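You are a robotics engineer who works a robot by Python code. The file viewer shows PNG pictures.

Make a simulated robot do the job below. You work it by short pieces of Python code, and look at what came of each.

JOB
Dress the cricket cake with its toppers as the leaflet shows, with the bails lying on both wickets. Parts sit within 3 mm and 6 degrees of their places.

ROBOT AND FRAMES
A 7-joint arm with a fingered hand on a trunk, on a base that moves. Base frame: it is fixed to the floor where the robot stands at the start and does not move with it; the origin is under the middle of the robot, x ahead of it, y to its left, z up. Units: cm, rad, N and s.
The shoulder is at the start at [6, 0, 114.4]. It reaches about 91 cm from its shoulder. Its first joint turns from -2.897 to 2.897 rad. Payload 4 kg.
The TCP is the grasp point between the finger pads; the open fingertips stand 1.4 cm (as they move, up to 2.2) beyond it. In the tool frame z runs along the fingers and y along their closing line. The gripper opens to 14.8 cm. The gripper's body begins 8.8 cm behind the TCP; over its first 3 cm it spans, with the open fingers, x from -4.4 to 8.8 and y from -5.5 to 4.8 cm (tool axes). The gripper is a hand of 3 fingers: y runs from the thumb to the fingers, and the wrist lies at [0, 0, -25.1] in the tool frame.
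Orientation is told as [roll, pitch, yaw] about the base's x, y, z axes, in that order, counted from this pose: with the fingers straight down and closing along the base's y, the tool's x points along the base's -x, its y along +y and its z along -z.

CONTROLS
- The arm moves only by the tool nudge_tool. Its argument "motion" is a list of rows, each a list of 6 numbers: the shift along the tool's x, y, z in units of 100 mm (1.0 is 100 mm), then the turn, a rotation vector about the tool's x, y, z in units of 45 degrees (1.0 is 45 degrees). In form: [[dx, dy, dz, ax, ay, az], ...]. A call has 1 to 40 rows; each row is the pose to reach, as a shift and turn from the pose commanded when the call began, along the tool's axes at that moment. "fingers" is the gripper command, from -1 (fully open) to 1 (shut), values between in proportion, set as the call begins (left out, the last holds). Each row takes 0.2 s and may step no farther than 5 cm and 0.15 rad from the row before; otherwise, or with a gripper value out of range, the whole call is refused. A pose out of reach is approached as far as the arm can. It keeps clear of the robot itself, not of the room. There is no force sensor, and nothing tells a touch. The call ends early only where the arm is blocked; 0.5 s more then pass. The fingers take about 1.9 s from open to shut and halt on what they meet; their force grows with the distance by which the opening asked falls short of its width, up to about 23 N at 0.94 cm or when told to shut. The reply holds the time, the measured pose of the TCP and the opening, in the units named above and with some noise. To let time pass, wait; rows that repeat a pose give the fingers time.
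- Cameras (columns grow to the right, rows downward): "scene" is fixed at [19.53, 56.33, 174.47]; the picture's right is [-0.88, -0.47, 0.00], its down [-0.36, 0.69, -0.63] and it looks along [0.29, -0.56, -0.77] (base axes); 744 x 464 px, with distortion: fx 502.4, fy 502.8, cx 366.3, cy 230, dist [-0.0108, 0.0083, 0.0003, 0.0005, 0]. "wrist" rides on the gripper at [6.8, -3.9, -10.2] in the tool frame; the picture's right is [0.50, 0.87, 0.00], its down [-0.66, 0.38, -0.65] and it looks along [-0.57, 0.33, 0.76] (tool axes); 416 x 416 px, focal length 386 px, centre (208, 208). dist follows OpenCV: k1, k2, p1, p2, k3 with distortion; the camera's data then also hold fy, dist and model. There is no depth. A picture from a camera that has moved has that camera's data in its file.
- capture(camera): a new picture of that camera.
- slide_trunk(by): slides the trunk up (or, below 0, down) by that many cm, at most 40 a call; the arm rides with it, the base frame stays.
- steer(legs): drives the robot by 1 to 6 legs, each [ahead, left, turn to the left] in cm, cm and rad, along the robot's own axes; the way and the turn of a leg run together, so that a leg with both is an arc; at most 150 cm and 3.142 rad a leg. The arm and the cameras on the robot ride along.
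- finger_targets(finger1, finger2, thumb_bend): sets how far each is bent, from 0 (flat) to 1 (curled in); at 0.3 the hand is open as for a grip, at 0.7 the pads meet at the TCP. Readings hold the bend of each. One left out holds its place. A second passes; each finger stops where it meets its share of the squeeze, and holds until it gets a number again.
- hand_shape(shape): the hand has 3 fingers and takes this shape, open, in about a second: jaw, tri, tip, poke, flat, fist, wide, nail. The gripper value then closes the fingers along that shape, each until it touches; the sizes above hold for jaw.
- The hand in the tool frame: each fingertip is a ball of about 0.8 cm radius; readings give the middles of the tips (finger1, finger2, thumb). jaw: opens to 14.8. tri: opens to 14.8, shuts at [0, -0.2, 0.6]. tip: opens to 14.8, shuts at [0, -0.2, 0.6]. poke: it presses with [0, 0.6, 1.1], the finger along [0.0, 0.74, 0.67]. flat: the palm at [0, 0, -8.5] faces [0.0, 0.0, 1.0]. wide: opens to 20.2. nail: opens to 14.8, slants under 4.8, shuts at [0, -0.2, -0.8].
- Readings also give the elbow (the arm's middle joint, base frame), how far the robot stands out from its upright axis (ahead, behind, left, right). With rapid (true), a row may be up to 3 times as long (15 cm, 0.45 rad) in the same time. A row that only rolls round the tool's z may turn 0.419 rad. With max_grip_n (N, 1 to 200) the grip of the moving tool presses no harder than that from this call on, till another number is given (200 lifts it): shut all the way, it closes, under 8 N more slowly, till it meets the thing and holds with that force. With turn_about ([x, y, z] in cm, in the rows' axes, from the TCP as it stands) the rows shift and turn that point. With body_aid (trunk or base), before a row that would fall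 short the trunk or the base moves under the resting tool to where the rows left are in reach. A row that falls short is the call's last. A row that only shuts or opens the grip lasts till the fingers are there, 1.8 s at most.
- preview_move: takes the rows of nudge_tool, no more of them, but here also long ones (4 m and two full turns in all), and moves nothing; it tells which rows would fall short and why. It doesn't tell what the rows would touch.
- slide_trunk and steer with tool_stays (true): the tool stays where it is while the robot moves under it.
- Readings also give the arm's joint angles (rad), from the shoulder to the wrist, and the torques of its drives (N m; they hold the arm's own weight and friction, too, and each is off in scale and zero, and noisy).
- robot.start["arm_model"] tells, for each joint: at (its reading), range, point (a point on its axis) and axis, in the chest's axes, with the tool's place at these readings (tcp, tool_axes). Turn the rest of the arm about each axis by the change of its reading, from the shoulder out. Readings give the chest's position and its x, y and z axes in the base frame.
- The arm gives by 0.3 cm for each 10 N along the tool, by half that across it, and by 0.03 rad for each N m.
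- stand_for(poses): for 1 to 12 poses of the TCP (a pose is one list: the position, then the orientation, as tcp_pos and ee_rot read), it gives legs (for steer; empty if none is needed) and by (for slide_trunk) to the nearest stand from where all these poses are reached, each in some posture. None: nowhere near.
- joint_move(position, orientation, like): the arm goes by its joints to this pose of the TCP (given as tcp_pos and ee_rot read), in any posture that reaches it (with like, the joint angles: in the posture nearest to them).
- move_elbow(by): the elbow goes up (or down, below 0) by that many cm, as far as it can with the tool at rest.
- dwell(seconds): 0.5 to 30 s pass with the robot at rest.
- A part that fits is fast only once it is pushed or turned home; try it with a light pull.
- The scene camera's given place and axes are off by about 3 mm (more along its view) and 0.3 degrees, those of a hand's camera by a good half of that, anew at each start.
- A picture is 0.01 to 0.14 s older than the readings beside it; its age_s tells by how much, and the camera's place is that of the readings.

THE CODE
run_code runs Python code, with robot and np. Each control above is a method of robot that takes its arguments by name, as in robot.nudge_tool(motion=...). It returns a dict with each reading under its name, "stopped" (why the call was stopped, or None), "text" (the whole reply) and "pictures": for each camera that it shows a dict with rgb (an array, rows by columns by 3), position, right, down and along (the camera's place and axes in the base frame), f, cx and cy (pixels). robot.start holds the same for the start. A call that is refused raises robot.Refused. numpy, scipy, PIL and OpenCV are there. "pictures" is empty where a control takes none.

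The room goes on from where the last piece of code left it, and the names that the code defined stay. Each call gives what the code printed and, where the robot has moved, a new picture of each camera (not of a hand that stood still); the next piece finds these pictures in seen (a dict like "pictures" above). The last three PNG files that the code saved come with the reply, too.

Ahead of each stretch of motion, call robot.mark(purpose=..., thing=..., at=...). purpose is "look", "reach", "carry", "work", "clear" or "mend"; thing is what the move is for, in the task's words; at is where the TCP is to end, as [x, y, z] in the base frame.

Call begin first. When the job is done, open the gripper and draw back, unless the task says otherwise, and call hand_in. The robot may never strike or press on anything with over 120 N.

Request:
begin()

```text
The code runs in /workdir/runs/start0.
clock: 0.0
tcp_pos: [24.54, -23.25, 120.45]
ee_rot: [0.0, 0.001, 0.0]
finger_gap: 14.77
shape: jaw
bend: [0.3, 0.3, 0.3]
fingertips: [[7.16, 4.16, 0.58], [-7.07, 4.13, 0.58], [0.08, -8.3, 0.64]]
joint angles: [-0.73, -0.691, -1.009, 1.951, -0.571, 1.6, -1.747]
joint torques: [-0.1, 4.45, 5.03, -3.64, -0.02, 0.15, 0.02]
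elbow: [-6.75, -15.83, 141.64]
trunk travel left (down, up): [-57.9, 1.1]
robot x, y, heading: [-0.26, 0.27, 0.003]
stands out: [32.8, 28.5, 32.2, 32.3]
chest position: [-0.03, -0.0, 114.26]
chest axes: [[1.0, 0.0, 0.0001], [0.0, 1.0, 0.0], [-0.0001, 0.0, 1.0]]
at 0 s; pictures: scene, wrist
```

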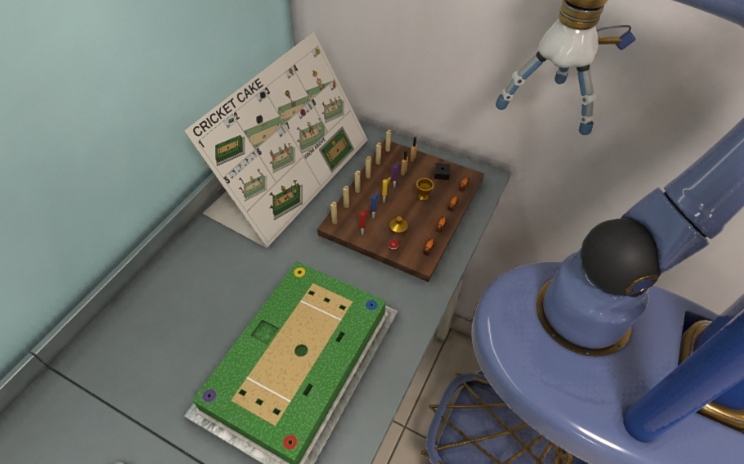

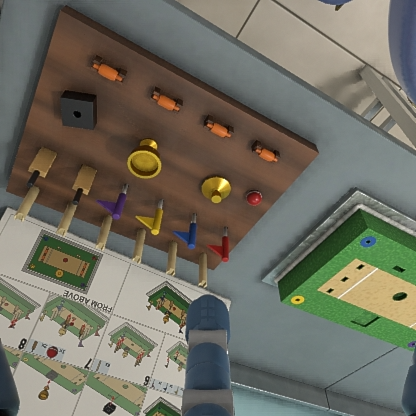

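```python
import numpy as np, cv2
from PIL import Image
print(robot.start.keys())
for k,v in robot.start.items():
    if k!='pictures': print(k, v)
for k,p in robot.start['pictures'].items():
    print(k,{a:(b if a!='rgb' else b.shape) for a,b in p.items()})
def crop(img,box,s,name):
    x0,y0,x1,y1=box
    im=Image.fromarray(img[y0:y1,x0:x1]).resize((int((x1-x0)*s),int((y1-y0)*s)),Image.LANCZOS)
    im.save(name)
S=robot.start['pictures']['scene']; W=robot.start['pictures']['wrist']
crop(S['rgb'],(175,20,385,260),5,'leaf.png')
crop(S['rgb'],(305,115,505,290),6,'tray.png')
crop(W['rgb'],(0,0,416,416),3,'w.png')
```

```text
dict_keys(['stopped', 'text', 'clock', 'tcp_pos', 'ee_rot', 'finger_gap', 'shape', 'bend', 'fingertips', 'joint angles', 'joint torques', 'elbow', 'trunk travel left (down, up)', 'robot x, y, heading', 'stands out', 'chest position', 'chest axes', 'pictures', 'arm_model'])
stopped None
text clock: 0.0
tcp_pos: [24.54, -23.25, 120.45]
ee_rot: [0.0, 0.001, 0.0]
finger_gap: 14.77
shape: jaw
bend: [0.3, 0.3, 0.3]
fingertips: [[7.16, 4.16, 0.58], [-7.07, 4.13, 0.58], [0.08, -8.3, 0.64]]
joint angles: [-0.73, -0.691, -1.009, 1.951, -0.571, 1.6, -1.747]
joint torques: [-0.1, 4.45, 5.03, -3.64, -0.02, 0.15, 0.02]
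elbow: [-6.75, -15.83, 141.64]
trunk travel left (down, up): [-57.9, 1.1]
robot x, y, heading: [-0.26, 0.27, 0.003]
stands out: [32.8, 28.5, 32.2, 32.3]
chest position: [-0.03, -0.0, 114.26]
chest axes: [[1.0, 0.0, 0.0001], [0.0, 1.0, 0.0], [-0.0001, 0.0, 1.0]]
clock 0.0
tcp_pos [24.54, -23.25, 120.45]
ee_rot [0.0, 0.001, 0.0]
finger_gap 14.77
shape jaw
bend [0.3, 0.3, 0.3]
fingertips [[7.16, 4.16, 0.58], [-7.07, 4.13, 0.58], [0.08, -8.3, 0.64]]
joint angles [-0.73, -0.691, -1.009, 1.951, -0.571, 1.6, -1.747]
joint torques [-0.1, 4.45, 5.03, -3.64, -0.02, 0.15, 0.02]
elbow [-6.75, -15.83, 141.64]
trunk travel left (down, up) [-57.9, 1.1]
robot x, y, heading [-0.26, 0.27, 0.003]
stands out [32.8, 28.5, 32.2, 32.3]
chest position [-0.03, -0.0, 114.26]
chest axes [[1.0, 0.0, 0.0001], [0.0, 1.0, 0.0], [-0.0001, 0.0, 1.0]]
arm_model {'at': [-0.72867, -0.69185, -1.00932, 1.95093, -0.5709, 1.60029, -1.7469], 'range': [[-2.86234, 2.86234], [-1.46608, 2.05949], [-2.56563, 2.56563], [0.03491, 2.56563], [-2.86234, 2.86234], [-2.00713, 2.00713], [-3.00197, 3.00197]], 'point': [[6.01, 0.0, -16.17], [6.01, 0.0, 0.02], [1.2, -4.29, 7.8], [-6.84, -15.61, 27.18], [2.91, -19.35, 30.56], [24.55, -23.2, 31.21], [24.55, -23.2, 24.21]], 'axis': [[-0.0001, 0.0, -1.0], [-0.6659, 0.746, 0.0], [-0.4759, -0.4248, 0.7701], [0.1317, 0.8313, 0.54], [0.9841, -0.1752, 0.0296], [0.1752, 0.9845, -0.0001], [0.0001, -0.0001, -1.0]], 'slides': [False, False, False, False, False, False, False], 'tcp': [24.55, -23.2, 6.14], 'tool_axes': [[-1.0, 0.0, -0.0001], [0.0, 1.0, -0.0001], [0.0001, -0.0001, -1.0]]}
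scene {'position': array([ 19.53,  56.33, 174.47]), 'right': array([-0.8846, -0.4663,  0.    ]), 'down': array([-0.3613,  0.6853, -0.6323]), 'along': array([ 0.2948, -0.5593, -0.7747]), 'f': 502.4, 'cx': 366.3, 'cy': 230.0, 'fy': 502.8, 'dist': array([-0.0108,  0.0083,  0.0003,  0.0005,  0.    ]), 'model': 'radial', 'age_s': 0.024, 'rgb': (464, 744, 3)}
wrist {'position': array([ 17.78, -27.07, 130.64]), 'right': array([-4.994e-01,  8.664e-01, -5.000e-04]), 'down': array([0.6549, 0.3778, 0.6546]), 'along': array([ 0.5673,  0.3266, -0.756 ]), 'f': 385.5, 'cx': 208.0, 'cy': 208.0, 'age_s': 0.035, 'rgb': (416, 416, 3)}
at 0 s; pictures: leaf.png, tray.png, w.png
```

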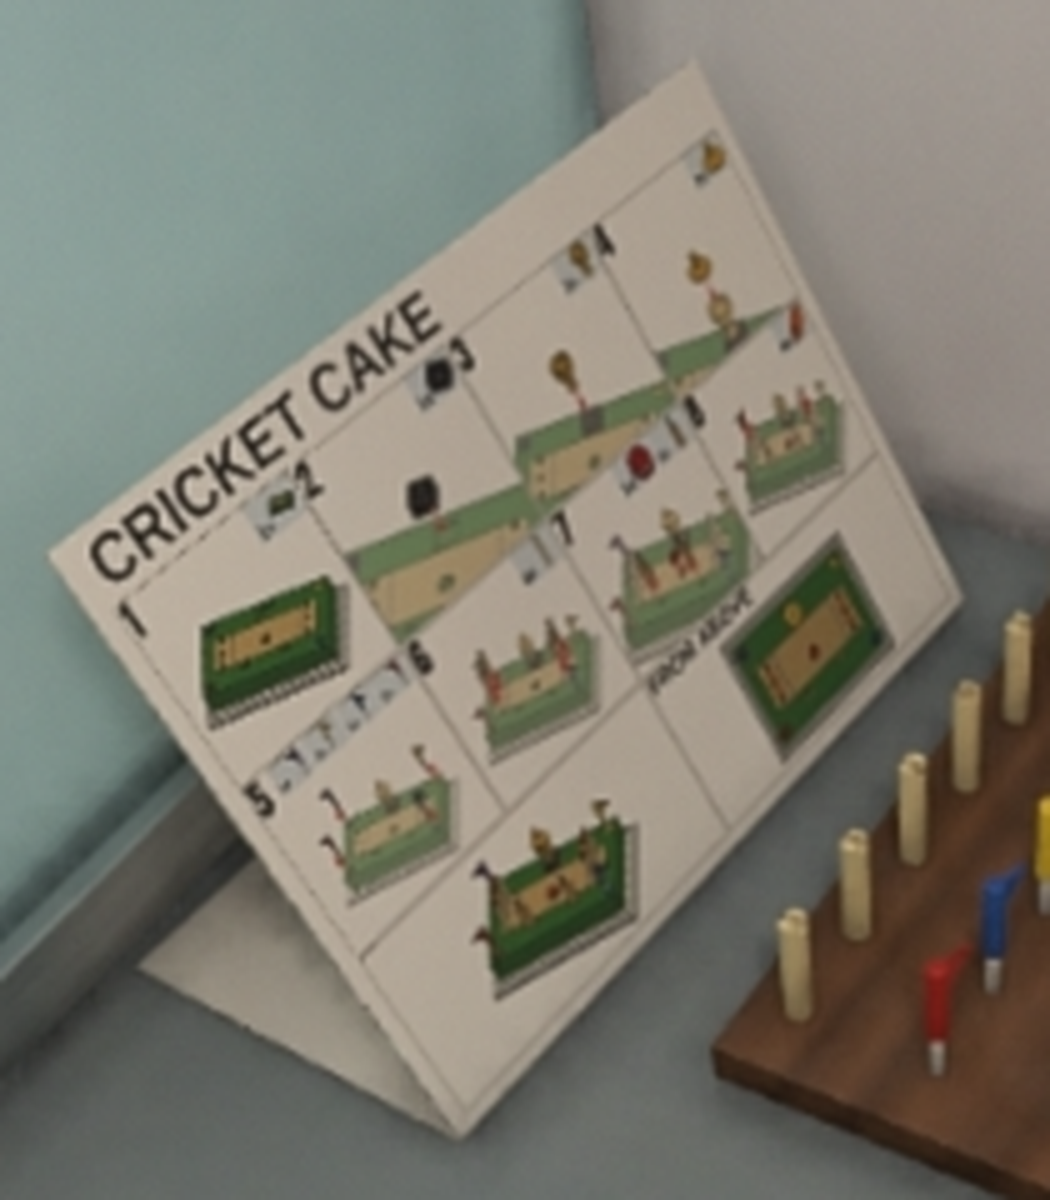

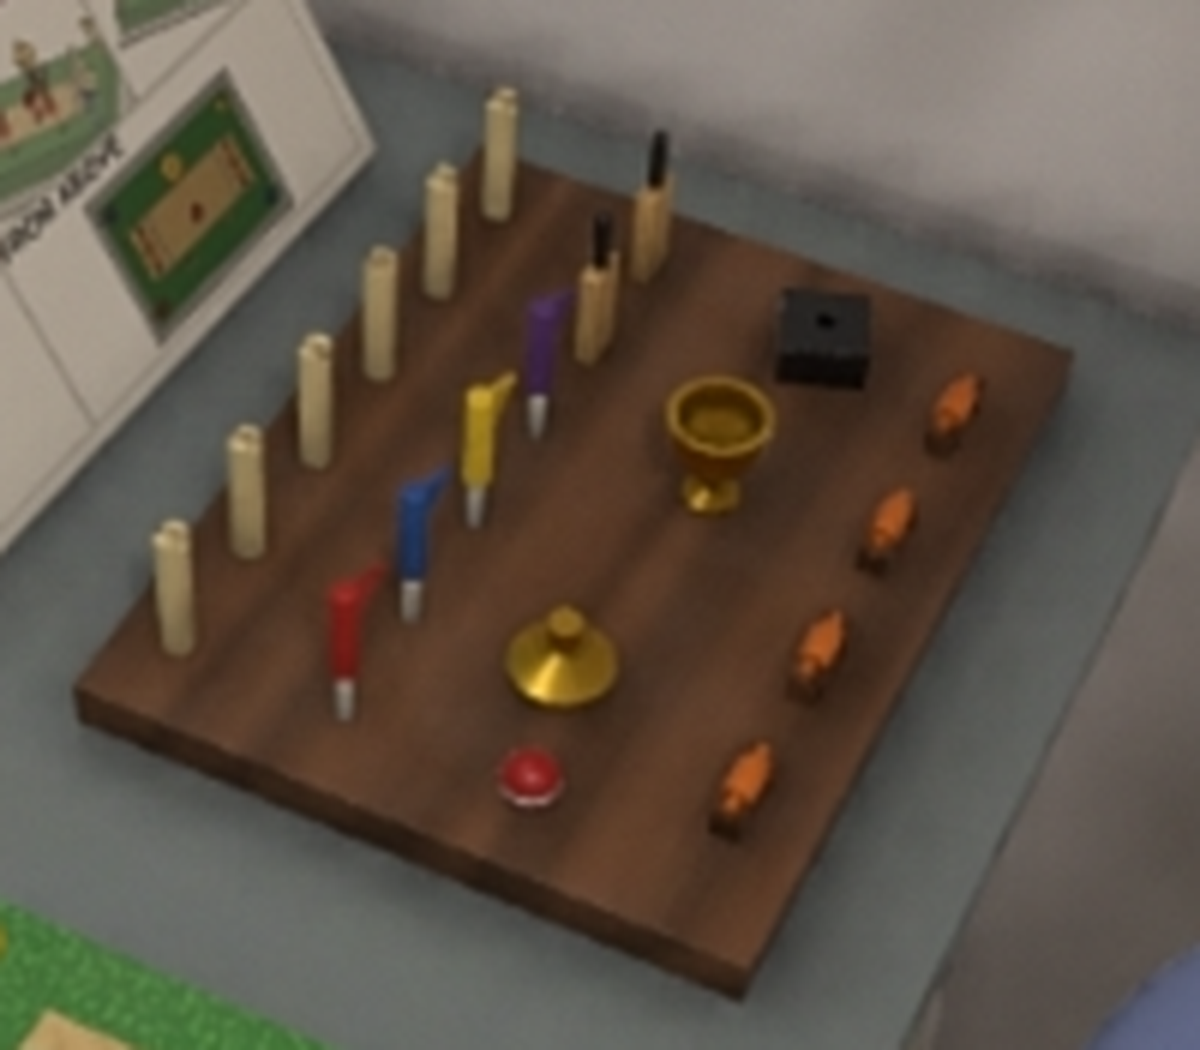

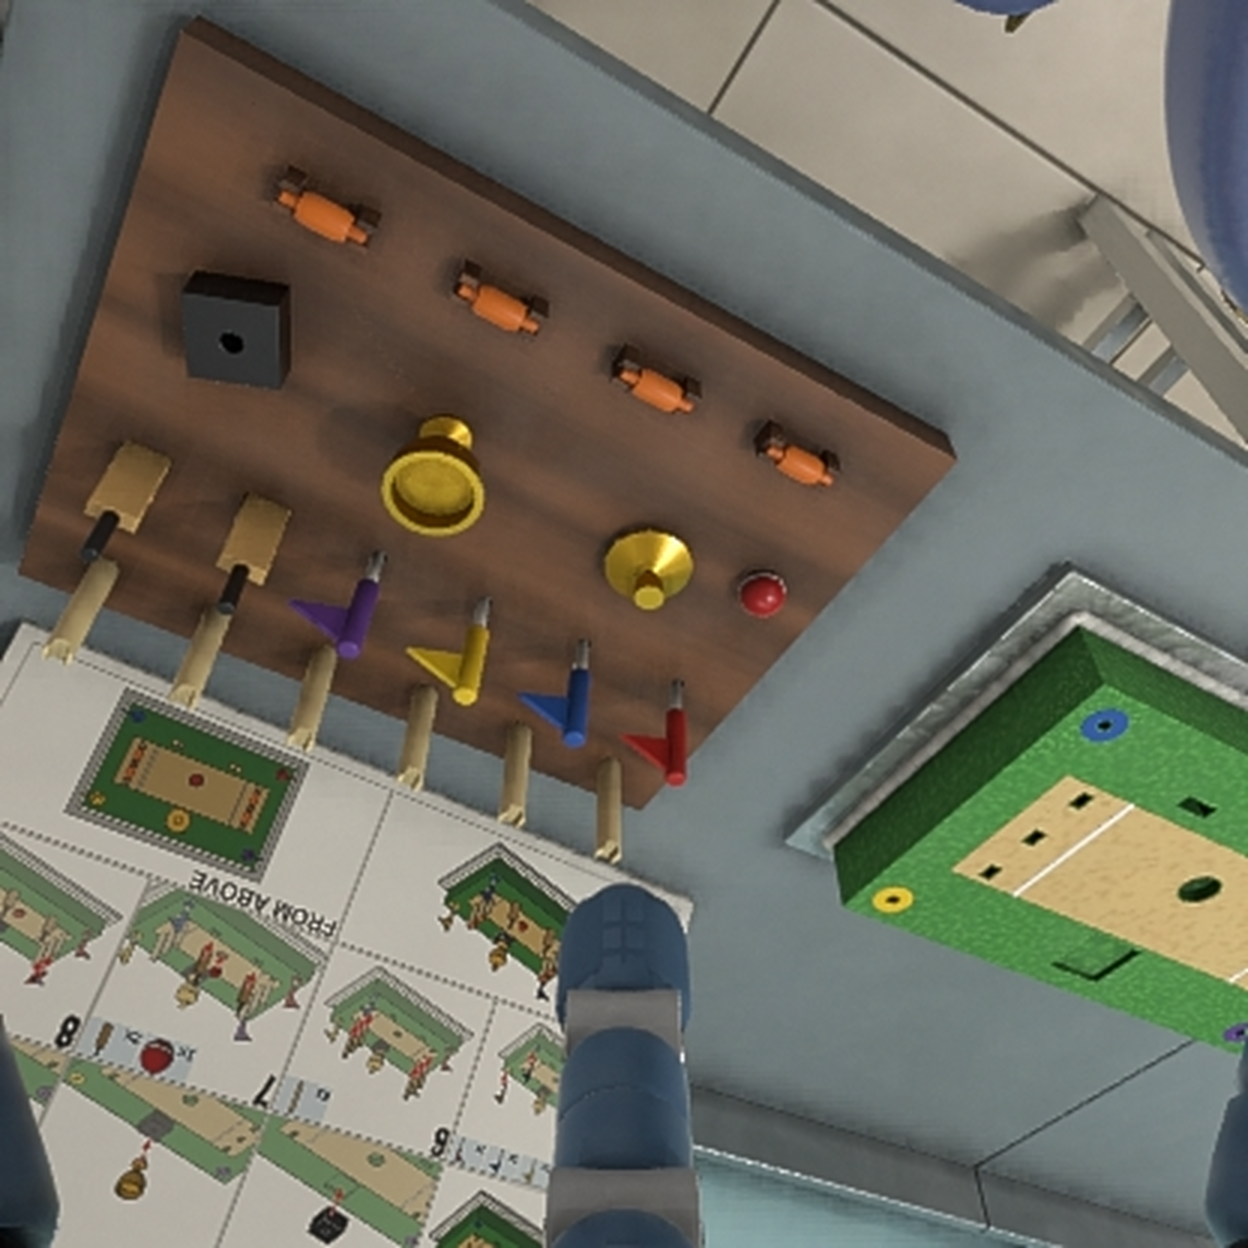

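```python
from scipy.spatial.transform import Rotation as Rot
import time, pickle
def avgcap(cam,n=6):
    ps=[robot.capture(camera=cam)['pictures'][cam] for i in range(n)]
    p=dict(ps[-1]); p['rgb']=np.clip(np.mean([q['rgb'].astype(float) for q in ps],0)+.5,0,255).astype(np.uint8)
    p['all']=[{k:v for k,v in q.items() if k!='rgb'} for q in ps]
    for k in ['position','right','down','along']:
        p[k]=np.mean([q[k] for q in ps],0)
    return p
r=robot.capture(camera='scene'); print(r['text'])
S0=avgcap('scene',10); W0=avgcap('wrist',10)
for q in W0['all']: print(q['position'],q['right'],q['along'],q['f'])
for q in S0['all'][:3]: print(q['position'],q['right'],q['along'],q['f'])
crop(S0['rgb'],(175,20,385,260),6,'leaf.png')
crop(S0['rgb'],(180,250,410,464),6,'cake.png')
crop(W0['rgb'][::-1,::-1],(200,0,416,216),6,'w.png')
```

```text
taken
[ 17.78 -27.07 130.64] [-4.994e-01  8.664e-01 -5.000e-04] [ 0.5673  0.3266 -0.756 ] 385.5
[ 17.78 -27.07 130.64] [-4.994e-01  8.664e-01 -5.000e-04] [ 0.5673  0.3266 -0.756 ] 385.5
[ 17.78 -27.07 130.64] [-4.994e-01  8.664e-01 -5.000e-04] [ 0.5673  0.3266 -0.756 ] 385.5
[ 17.78 -27.07 130.64] [-4.994e-01  8.664e-01 -5.000e-04] [ 0.5673  0.3266 -0.756 ] 385.5
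[ 17.78 -27.07 130.64] [-4.994e-01  8.664e-01 -5.000e-04] [ 0.5673  0.3266 -0.756 ] 385.5
[ 17.78 -27.07 130.64] [-4.994e-01  8.664e-01 -5.000e-04] [ 0.5673  0.3266 -0.756 ] 385.5
[ 17.78 -27.07 130.64] [-4.994e-01  8.664e-01 -5.000e-04] [ 0.5673  0.3266 -0.756 ] 385.5
[ 17.78 -27.07 130.64] [-4.994e-01  8.664e-01 -5.000e-04] [ 0.5673  0.3266 -0.756 ] 385.5
[ 17.78 -27.07 130.64] [-4.994e-01  8.664e-01 -5.000e-04] [ 0.5673  0.3266 -0.756 ] 385.5
[ 17.78 -27.07 130.64] [-4.994e-01  8.664e-01 -5.000e-04] [ 0.5673  0.3266 -0.756 ] 385.5
[ 19.53  56.33 174.47] [-0.8846 -0.4663  0.    ] [ 0.2948 -0.5593 -0.7747] 502.4
[ 19.53  56.33 174.47] [-0.8846 -0.4663  0.    ] [ 0.2948 -0.5593 -0.7747] 502.4
[ 19.53  56.33 174.47] [-0.8846 -0.4663  0.    ] [ 0.2948 -0.5593 -0.7747] 502.4
at 0 s; pictures: leaf.png, cake.png, w.png
```

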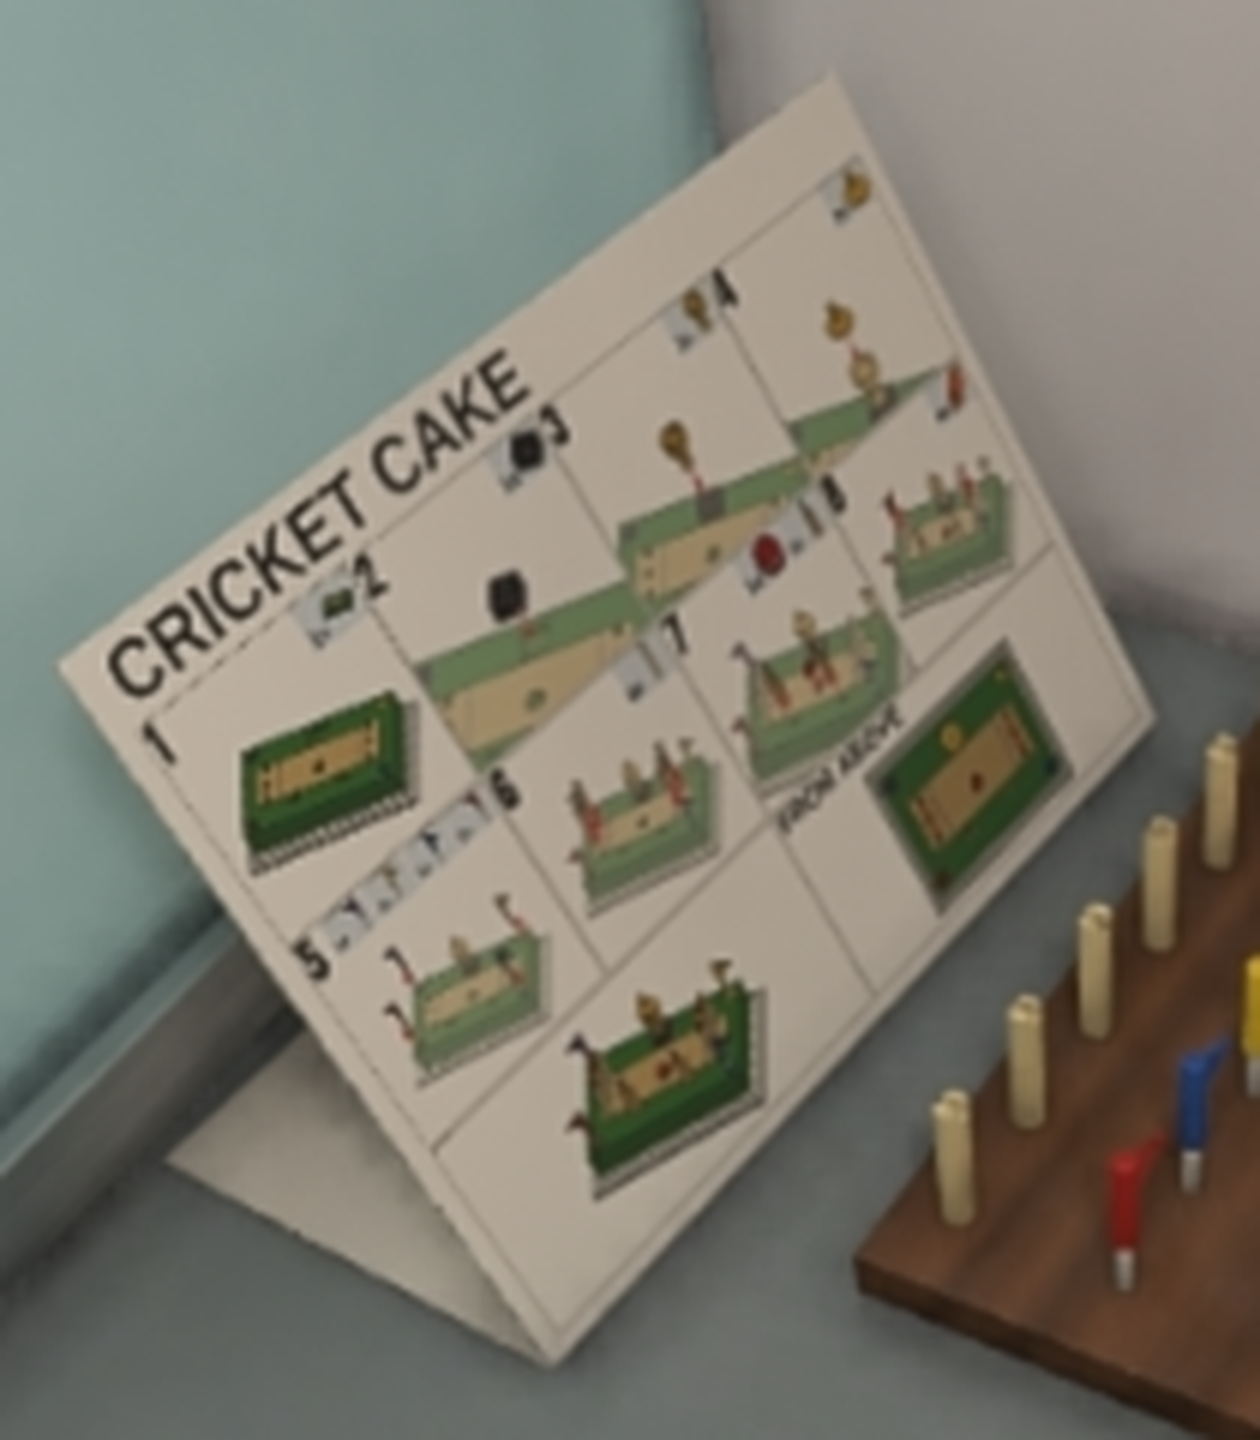

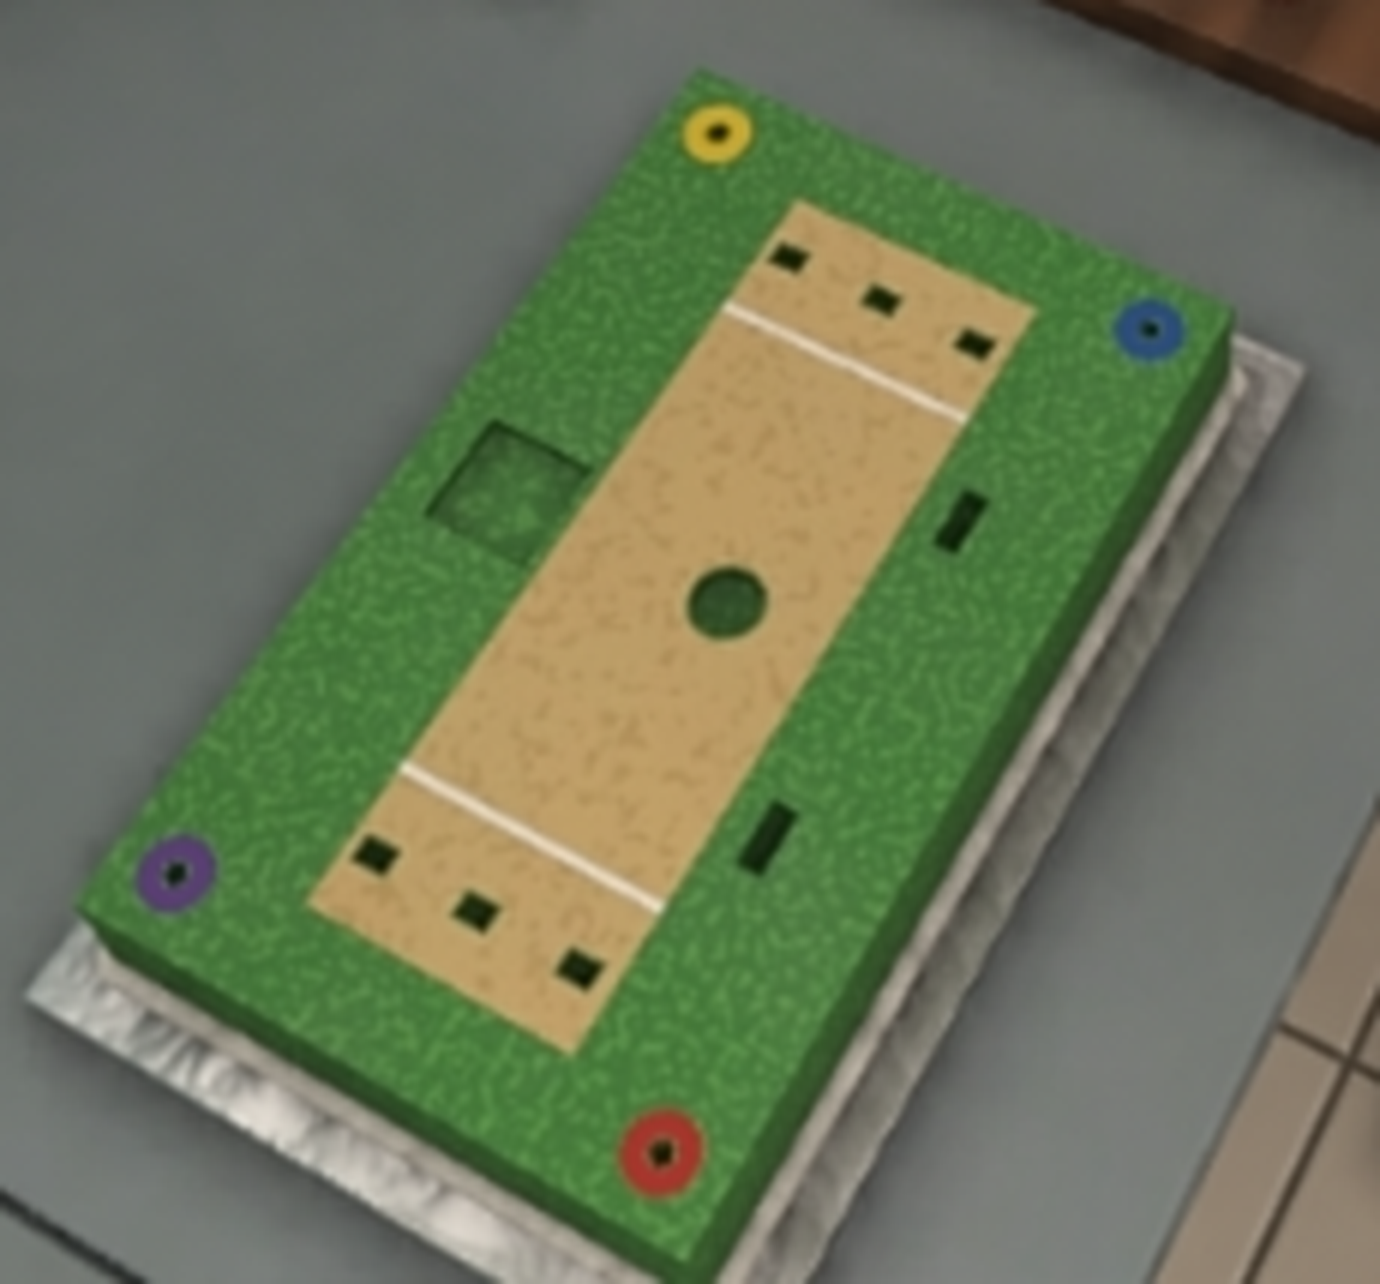

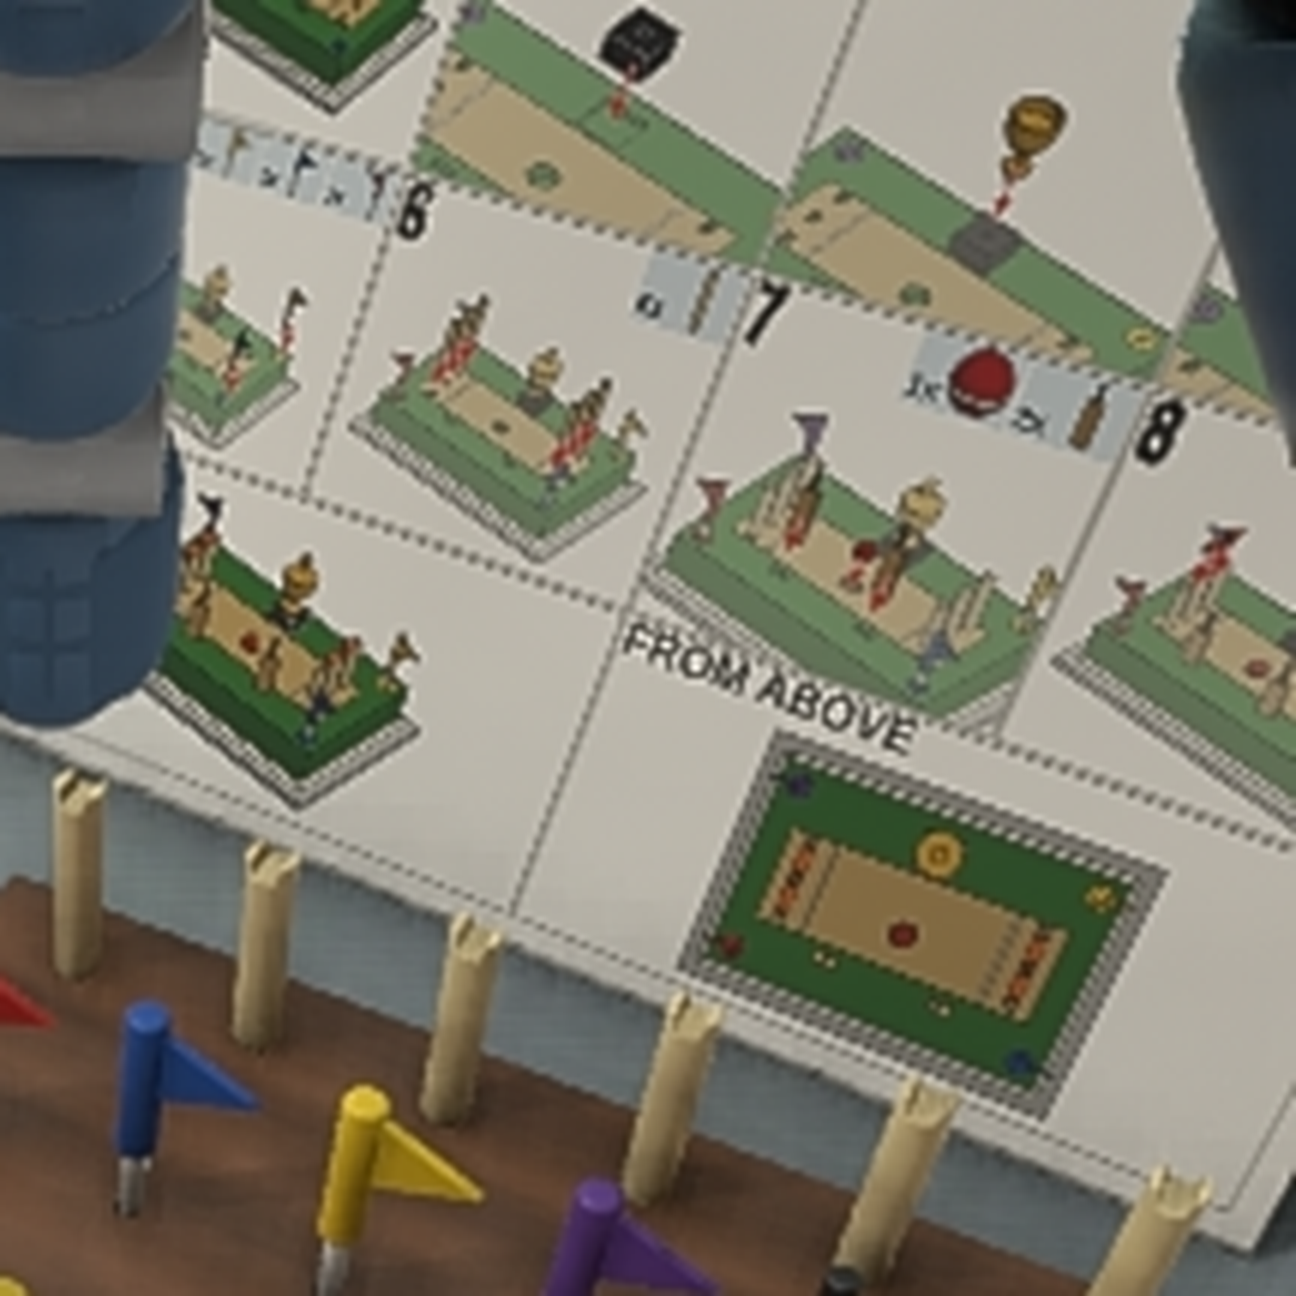

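```python
def camR(p):
    R=np.stack([p['right'],p['down'],p['along']],1)
    U,_,Vt=np.linalg.svd(R); return U@Vt
def Kd(p):
    return np.array([[p['f'],0,p['cx']],[0,p.get('fy',p['f']),p['cy']],[0,0,1.]]), np.array(p.get('dist',np.zeros(5)),float)
def ray(p,uv):
    K,d=Kd(p)
    n=cv2.undistortPoints(np.array(uv,float).reshape(1,1,2),K,d).ravel()
    v=camR(p)@np.array([n[0],n[1],1.]); return np.array(p['position'],float),v/np.linalg.norm(v)
def proj(p,X):
    K,d=Kd(p); X=np.array(X,float); sh=X.shape
    Xc=(X.reshape(-1,3)-p['position'])@camR(p)
    x=Xc[:,0]/Xc[:,2]; y=Xc[:,1]/Xc[:,2]; r2=x*x+y*y
    k=1+d[0]*r2+d[1]*r2*r2+d[4]*r2**3
    xd=x*k+2*d[2]*x*y+d[3]*(r2+2*x*x); yd=y*k+d[2]*(r2+2*y*y)+2*d[3]*x*y
    return np.stack([K[0,0]*xd+K[0,2],K[1,1]*yd+K[1,2]],1).reshape(sh[:-1]+(2,))
def onz(p,uv,z):
    o,v=ray(p,uv); return o+v*(z-o[2])/v[2]
def tri(obs):
    A=np.zeros((3,3));b=np.zeros(3)
    for p,uv in obs:
        o,v=ray(p,uv); M=np.eye(3)-np.outer(v,v); A+=M;b+=M@o
    X=np.linalg.solve(A,b)
    return X,[np.round(proj(p,X)-uv,1) for p,uv in obs]
np.set_printoptions(precision=2,suppress=True,linewidth=150)
# pixel coords: continuous, with pixel i covering [i,i+1) -> subtract .5 for opencv centre? keep both in mind
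sc=lambda x,y:(180+x/6,250+y/6)
st=lambda x,y:(305+x/6,115+y/6)
ww=lambda x,y:(x/3,y/3)
P={'yellow ring':(sc(718,133),ww(893,900)),'blue ring':(sc(1150,329),ww(1104,725)),
'h1':(sc(789,258),ww(990,872)),'h2':(sc(881,300),ww(1034,838)),'h3':(sc(975,344),ww(1081,801)),
'bat1':(sc(961,521),ww(1196,806)),'ballh':(sc(727,603),ww(1200,889)),
'trayc1':(st(1073,350),ww(181,29)),'trayc2':(st(745,970),ww(957,459)),'trayc3':(st(75,688),ww(643,809)),
'plinth hole':(st(826,321),ww(231,343)),'cup rim':(st(720,417),ww(433,492)),'lid knob':(st(565,620),ww(649,596)),'ball':(st(531,775),ww(763,594)),
'red top':(st(346,592),ww(676,777)),'blue top':(st(414,491),ww(575,738)),'yel top':(st(480,392),ww(465,696)),'pur top':(st(544,303),ww(349,650)),
'red bot':(st(344,715),ww(677,683)),
'bail1':(st(955,405),ww(322,216)),'bail2':(st(890,520),ww(500,308)),'bail3':(st(821,645),ww(655,388)),'bail4':(st(748,778),ww(800,465)),
'stump1':(st(502,97),ww(58,652)),'stump6':(st(174,530),ww(608,853)),'bat top1':(st(659,135),ww(91,553)),'bat top2':(st(603,216),ww(227,606)),
'leaf br':((175+1157/6,20+718/6),ww(20,622)),'leaf bl':((175+553/6,20+1366/6),ww(693,905))}
for k,(a,b) in P.items():
    X,e=tri([(S0,a),(W0,b)]); print(k,X,e)
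```

```text
yellow ring [57.21 12.72 92.1 ] [array([0.9, 1.3]), array([-1.2,  1.4])]
blue ring [41.15 12.63 92.1 ] [array([1.3, 1.2]), array([-1.6,  1.7])]
h1 [52.6  15.71 92.07] [array([1. , 1.3]), array([-1.3,  1.4])]
h2 [49.18 15.69 92.12] [array([1.1, 1.3]), array([-1.3,  1.5])]
h3 [45.76 15.68 92.12] [array([1.2, 1.2]), array([-1.4,  1.5])]
bat1 [43.15 21.13 92.04] [array([1.2, 1.2]), array([-1.5,  1.5])]
ballh [47.93 26.71 92.12] [array([1.2, 1.3]), array([-1.3,  1.4])]
trayc1 [ 34.81 -35.01  88.  ] [array([1.6, 1.6]), array([-3. ,  4.5])]
trayc2 [34.73 -0.94 88.13] [array([1.6, 1.3]), array([-2.1,  2.4])]
trayc3 [61.67 -0.83 88.07] [array([0.9, 1.4]), array([-1.4,  1.7])]
plinth hole [ 43.92 -29.85  89.98] [array([1. , 1.4]), array([-2.3,  2.7])]
cup rim [ 44.77 -20.68  92.37] [array([1.1, 1.5]), array([-2.3,  2.7])]
lid knob [46.01 -9.86 91.07] [array([1.3, 1.6]), array([-2.1,  2.5])]
ball [44.65 -4.4  89.01] [array([1.3, 1.4]), array([-1.9,  2.2])]
red top [52.31 -4.66 94.56] [array([1. , 1.5]), array([-1.7,  2.1])]
blue top [ 52.38 -10.02  94.57] [array([1. , 1.6]), array([-2. ,  2.3])]
yel top [ 52.43 -15.5   94.64] [array([1. , 1.8]), array([-2.3,  2.6])]
pur top [ 52.41 -20.9   94.63] [array([0.9, 1.7]), array([-2.4,  2.7])]
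red bot [52.26 -4.36 88.07] [array([1. , 1.3]), array([-1.5,  1.8])]
bail1 [ 37.78 -28.55  89.31] [array([1.2, 1.3]), array([-2.4,  3.1])]
bail2 [ 37.7  -21.41  89.54] [array([1.4, 1.4]), array([-2.4,  3.1])]
bail3 [ 37.68 -14.49  89.48] [array([1.4, 1.3]), array([-2.2,  2.8])]
bail4 [37.61 -7.42 89.71] [array([1.3, 1.2]), array([-2. ,  2.4])]
stump1 [ 59.52 -31.67  93.91] [array([0.7, 1.8]), array([-2.9,  2.6])]
stump6 [59.18 -4.48 94.34] [array([1. , 1.8]), array([-1.9,  2.2])]
bat top1 [ 52.49 -31.59  94.78] [array([0.8, 1.8]), array([-2.9,  2.8])]
bat top2 [ 52.4  -26.13  94.86] [array([0.9, 1.8]), array([-2.7,  2.8])]
leaf br [ 66.91 -34.69  86.11] [array([0.5, 1.3]), array([-1.8,  1.6])]
leaf bl [69.59  7.65 86.59] [array([0.7, 1.1]), array([-1. ,  1.2])]
at 0 s; pictures: none, as the robot has not moved
```

```python
def rect(p,O,U,V,w,h,res=0.03,interp=cv2.INTER_CUBIC):
    a=np.arange(0,w,res); b=np.arange(0,h,res)
    A,B=np.meshgrid(a,b)
    X=np.array(O)+A[...,None]*np.array(U)+B[...,None]*np.array(V)
    uv=proj(p,X).astype(np.float32)-0.5
    return cv2.remap(p['rgb'],uv[...,0],uv[...,1],interp)
def save(im,name): Image.fromarray(im).save(name)
# top view: picture right = -y, picture down = -x
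def topv(p,xc,yc,z,w,h,res=0.03): return rect(p,[xc+h/2,yc+w/2,z],[0,-1,0],[-1,0,0],w,h,res)
save(topv(W0,48,-18,89.7,38,30),'a.png')
for uv in [(183,293),(289,288),(280,388),(187,377)]: print(onz(W0,ww(*uv),89.9))
bl=np.array([69.59,7.65,86.3]); br=np.array([66.91,-34.69,86.3])
u=(br-bl)/np.linalg.norm(br-bl)
for nm,uv,base in [('tl',(175+58/6,20+663/6),bl),('tr',(175+833/6,20+72/6),br)]:
    o,v=ray(S0,uv); t=((base-o)@u)/(v@u); print(nm,o+t*v, np.linalg.norm(o+t*v-base)); 
    if nm=='tl': tl=o+t*v
vv=(bl-tl)/np.linalg.norm(bl-tl)
save(rect(S0,tl,u,vv,43,31),'b.png'); save(rect(W0,tl,u,vv,43,31),'c.png')
```

```text
[ 42.41 -31.9   89.9 ]
[ 40.25 -28.54  89.9 ]
[ 44.45 -27.45  89.9 ]
[ 45.81 -30.78  89.9 ]
tl [ 84.29   6.72 113.26] 30.725843200948873
tr [ 81.95 -35.64 112.61] 30.323992980240153
at 0 s; pictures: a.png, b.png, c.png
```

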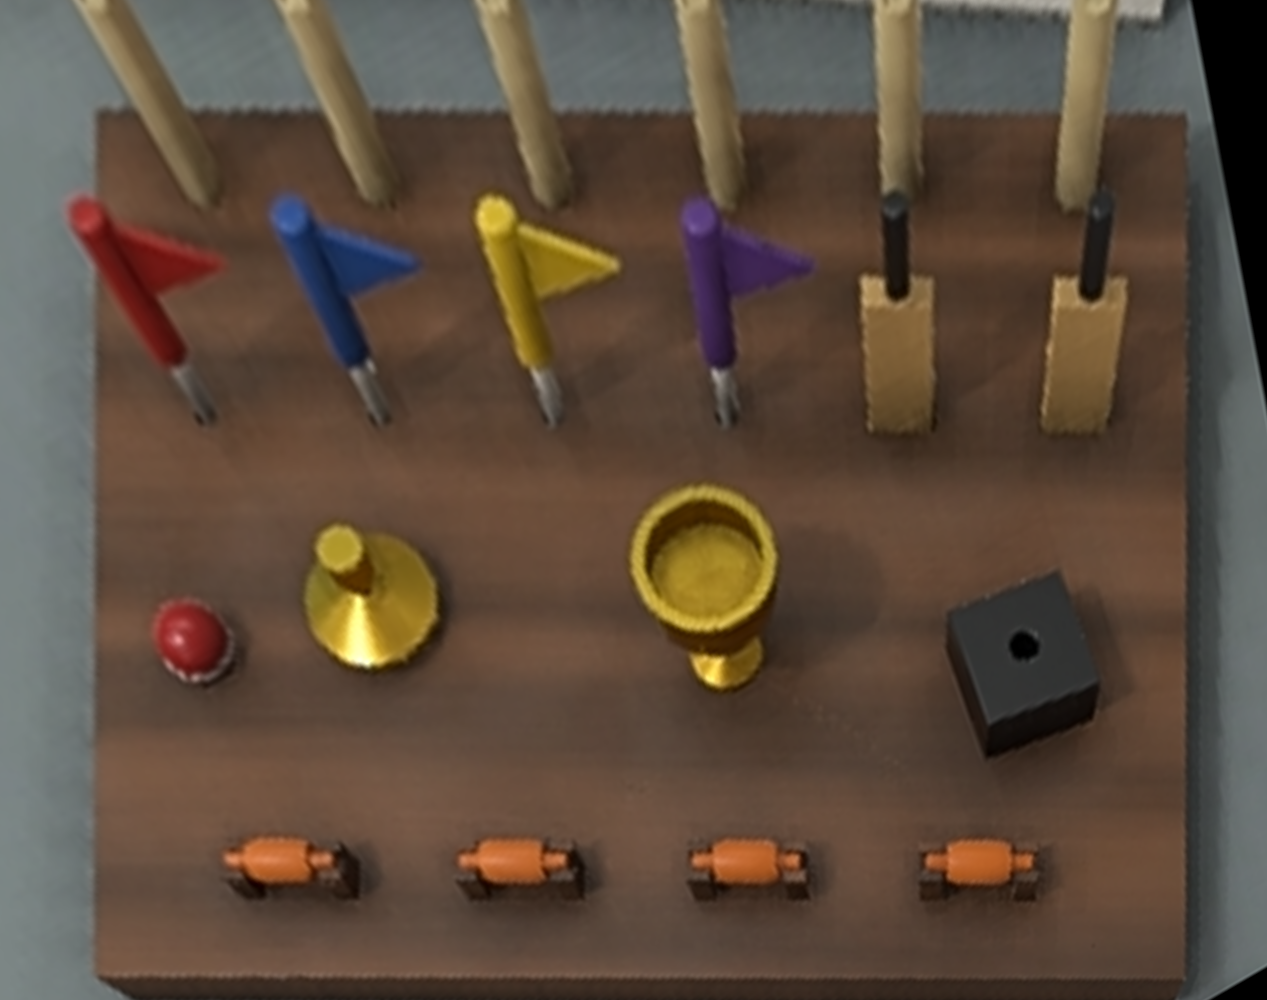

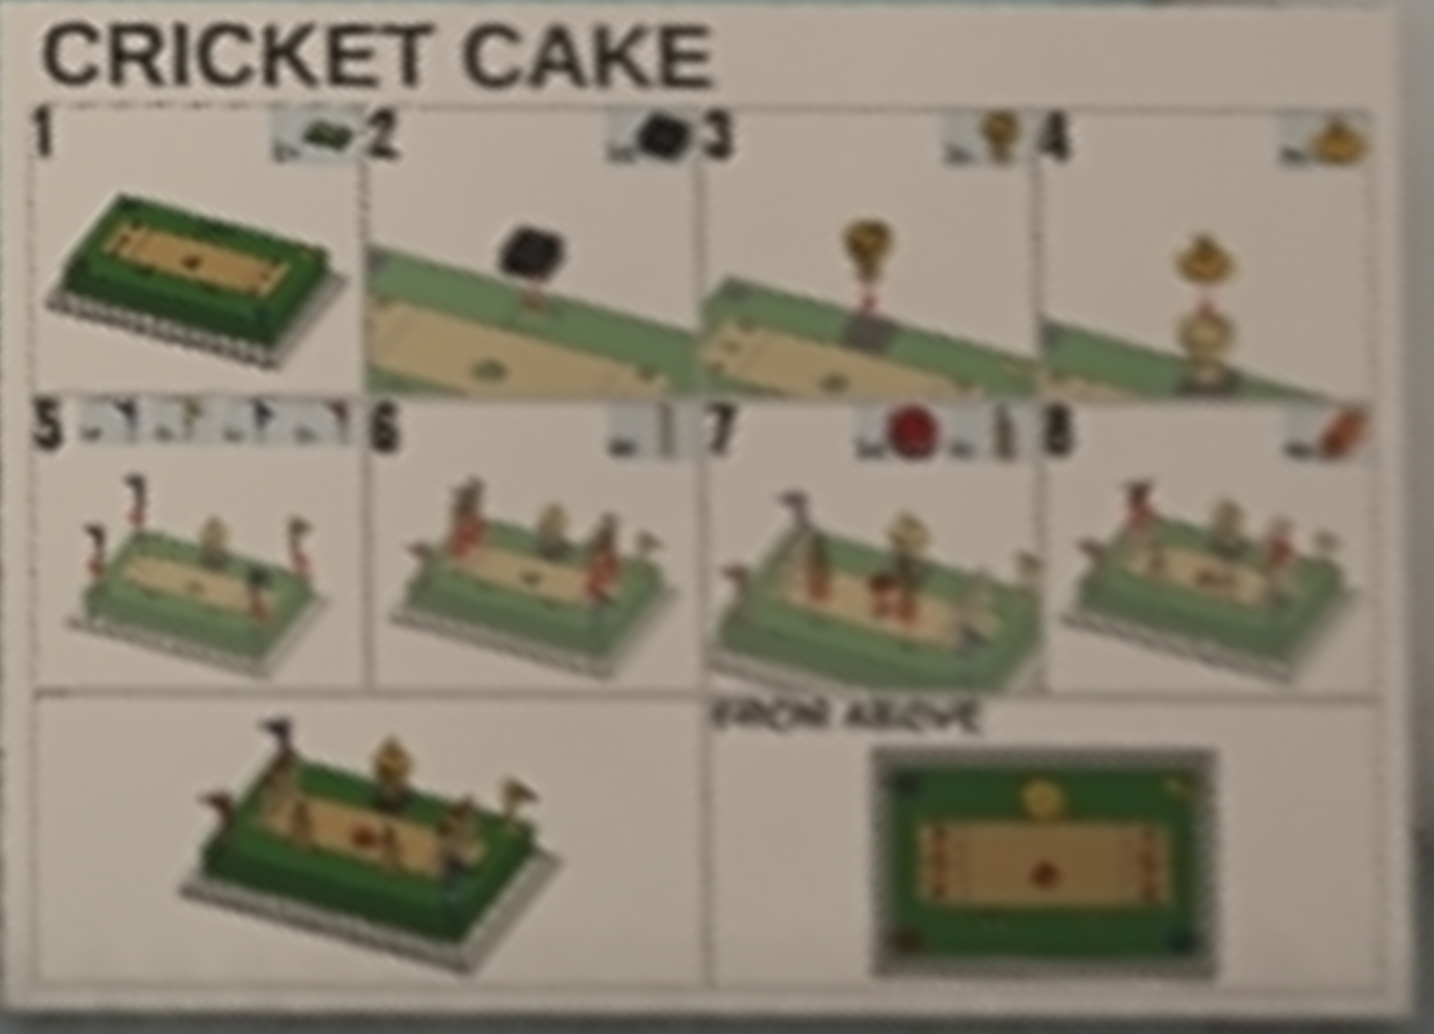

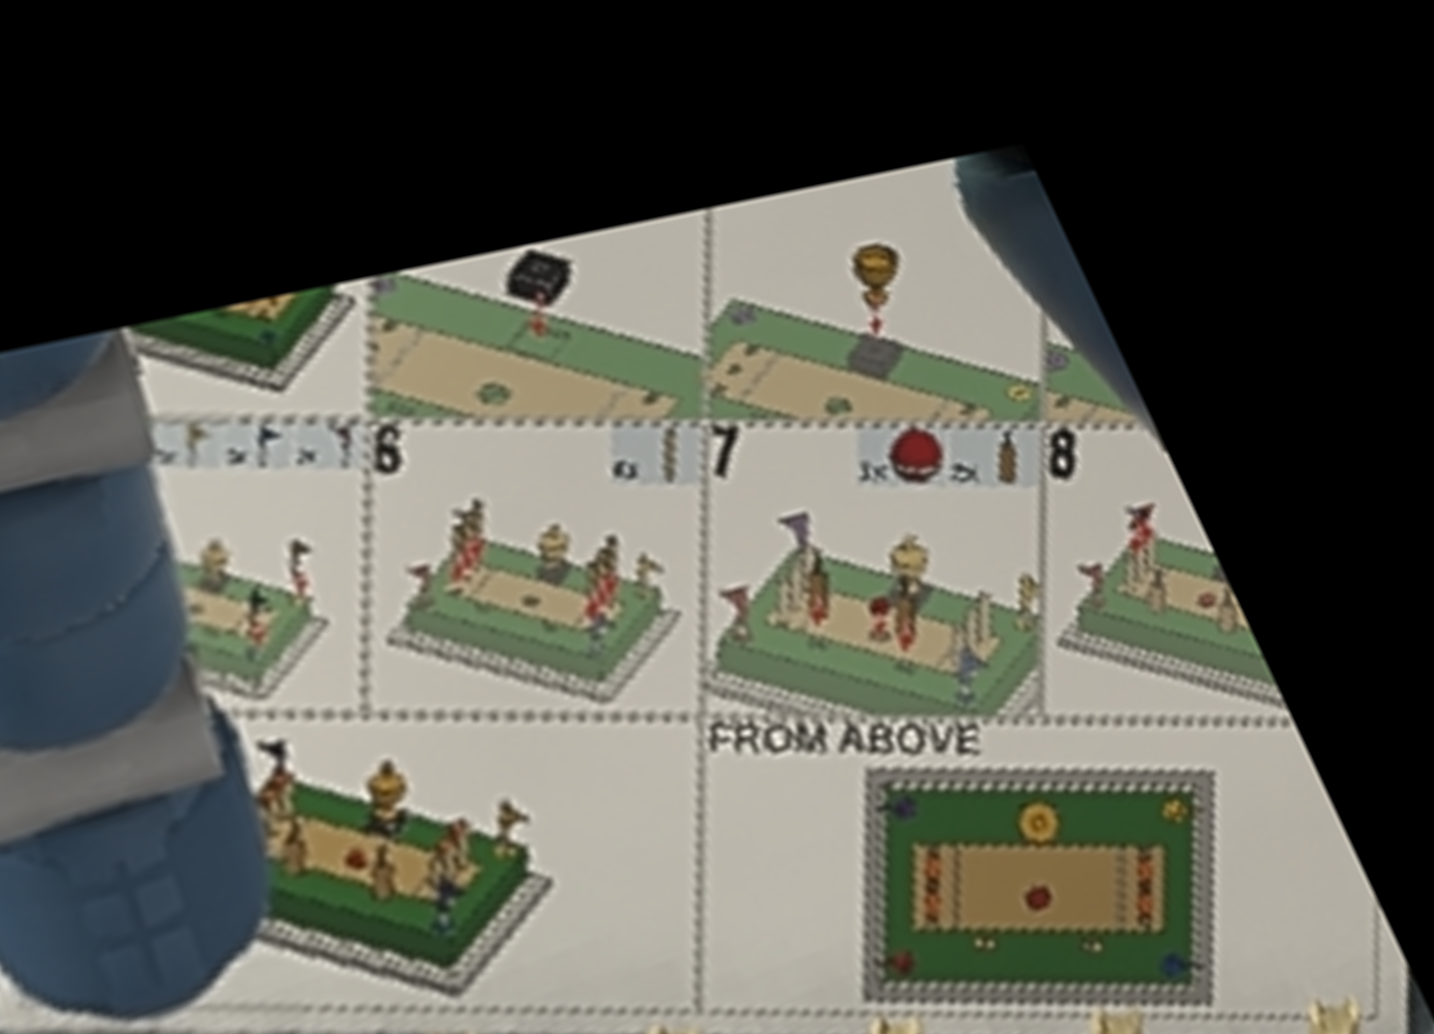

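```python
for uv in [(511,172),(440,145),(372,124),(360,122),(500,200),(374,462)]: print(uv,onz(S0,uv,86.0))
print(r.keys())
R0=np.diag([-1.,1,-1])
def Rz(d): return Rot.from_euler('z',d,degrees=True).as_matrix()
def Ry(yaw): return Rz(yaw)@R0
def Rmeas(r): return Rot.from_euler('xyz',r['ee_rot']).as_matrix()@R0
CMD={'p':np.array([24.55,-23.2,120.42]),'R':R0.copy(),'yaw':0.0}
def rows_for(poses):
    rows=[]
    for p,R in poses:
        d=CMD['R'].T@(np.array(p)-CMD['p'])/10
        a=Rot.from_matrix(CMD['R'].T@R).as_rotvec()/(np.pi/4)
        rows.append([float(x) for x in np.r_[d,a]])
    return rows
for nm,p,yaw in [('plinth',[43.5,-29.7,89],20),('stump1',[59.4,-31.6,93],0),('purple',[57.2,40.7,97],120),('purple',[57.2,40.7,105],-120),('st',[52.6,37.7,97],0)]:
    try:
        print(nm,robot.preview_move(motion=rows_for([(p,Ry(yaw))]))['text'])
    except Exception as e: print(nm,e)
print(robot.stand_for(poses=[[57.2,40.7,97,0,0,2.0],[59.4,-31.6,93,0,0,0],[57.2,40.7,105,0,0,2.0]])['text'])
```

```text
(511, 172) [ 29.82 -41.11  86.  ]
(440, 145) [ 49.49 -42.2   86.  ]
(372, 124) [ 69.33 -41.5   86.  ]
(360, 122) [ 72.66 -40.72  86.  ]
(500, 200) [ 29.24 -30.63  86.  ]
(374, 462) [29.02 35.62 86.  ]
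dict_keys(['stopped', 'text', 'taken', 'pictures'])
plinth every row is in reach
fingertips at the last pose, as now bent (base frame): [[35.4, -28.3, 88.5], [48.8, -23.4, 88.5], [46.3, -37.4, 88.5]]
stump1 every row is in reach
fingertips at the last pose, as now bent (base frame): [[52.3, -27.5, 92.5], [66.5, -27.5, 92.5], [59.4, -39.8, 92.5]]
purple every row is in reach
fingertips at the last pose, as now bent (base frame): [[57.2, 32.5, 96.5], [50.1, 44.8, 96.5], [64.3, 44.8, 96.5]]
purple would fall short: row 1 (row 1: the arm is stretched; short by 1.2 cm and 0.035 rad; no clear posture reaches the last pose from here; it does with the base 10.0 cm ahead and 0.0 to the left; it does with the tool turned by [0.227, -0.14, 0.0] rad about the base axes; with body_aid the robot looks for a place from which the rows are in reach)
fingertips at the last pose, as now bent (base frame): [[64.3, 44.8, 104.5], [57.2, 32.5, 104.5], [50.1, 44.8, 104.5]]
st every row is in reach
fingertips at the last pose, as now bent (base frame): [[45.5, 41.8, 96.5], [59.7, 41.8, 96.5], [52.6, 29.5, 96.5]]
legs: [[15.0, 7.5, 0.0]]
by: 0.0
at 0 s; pictures: scene, wrist
```

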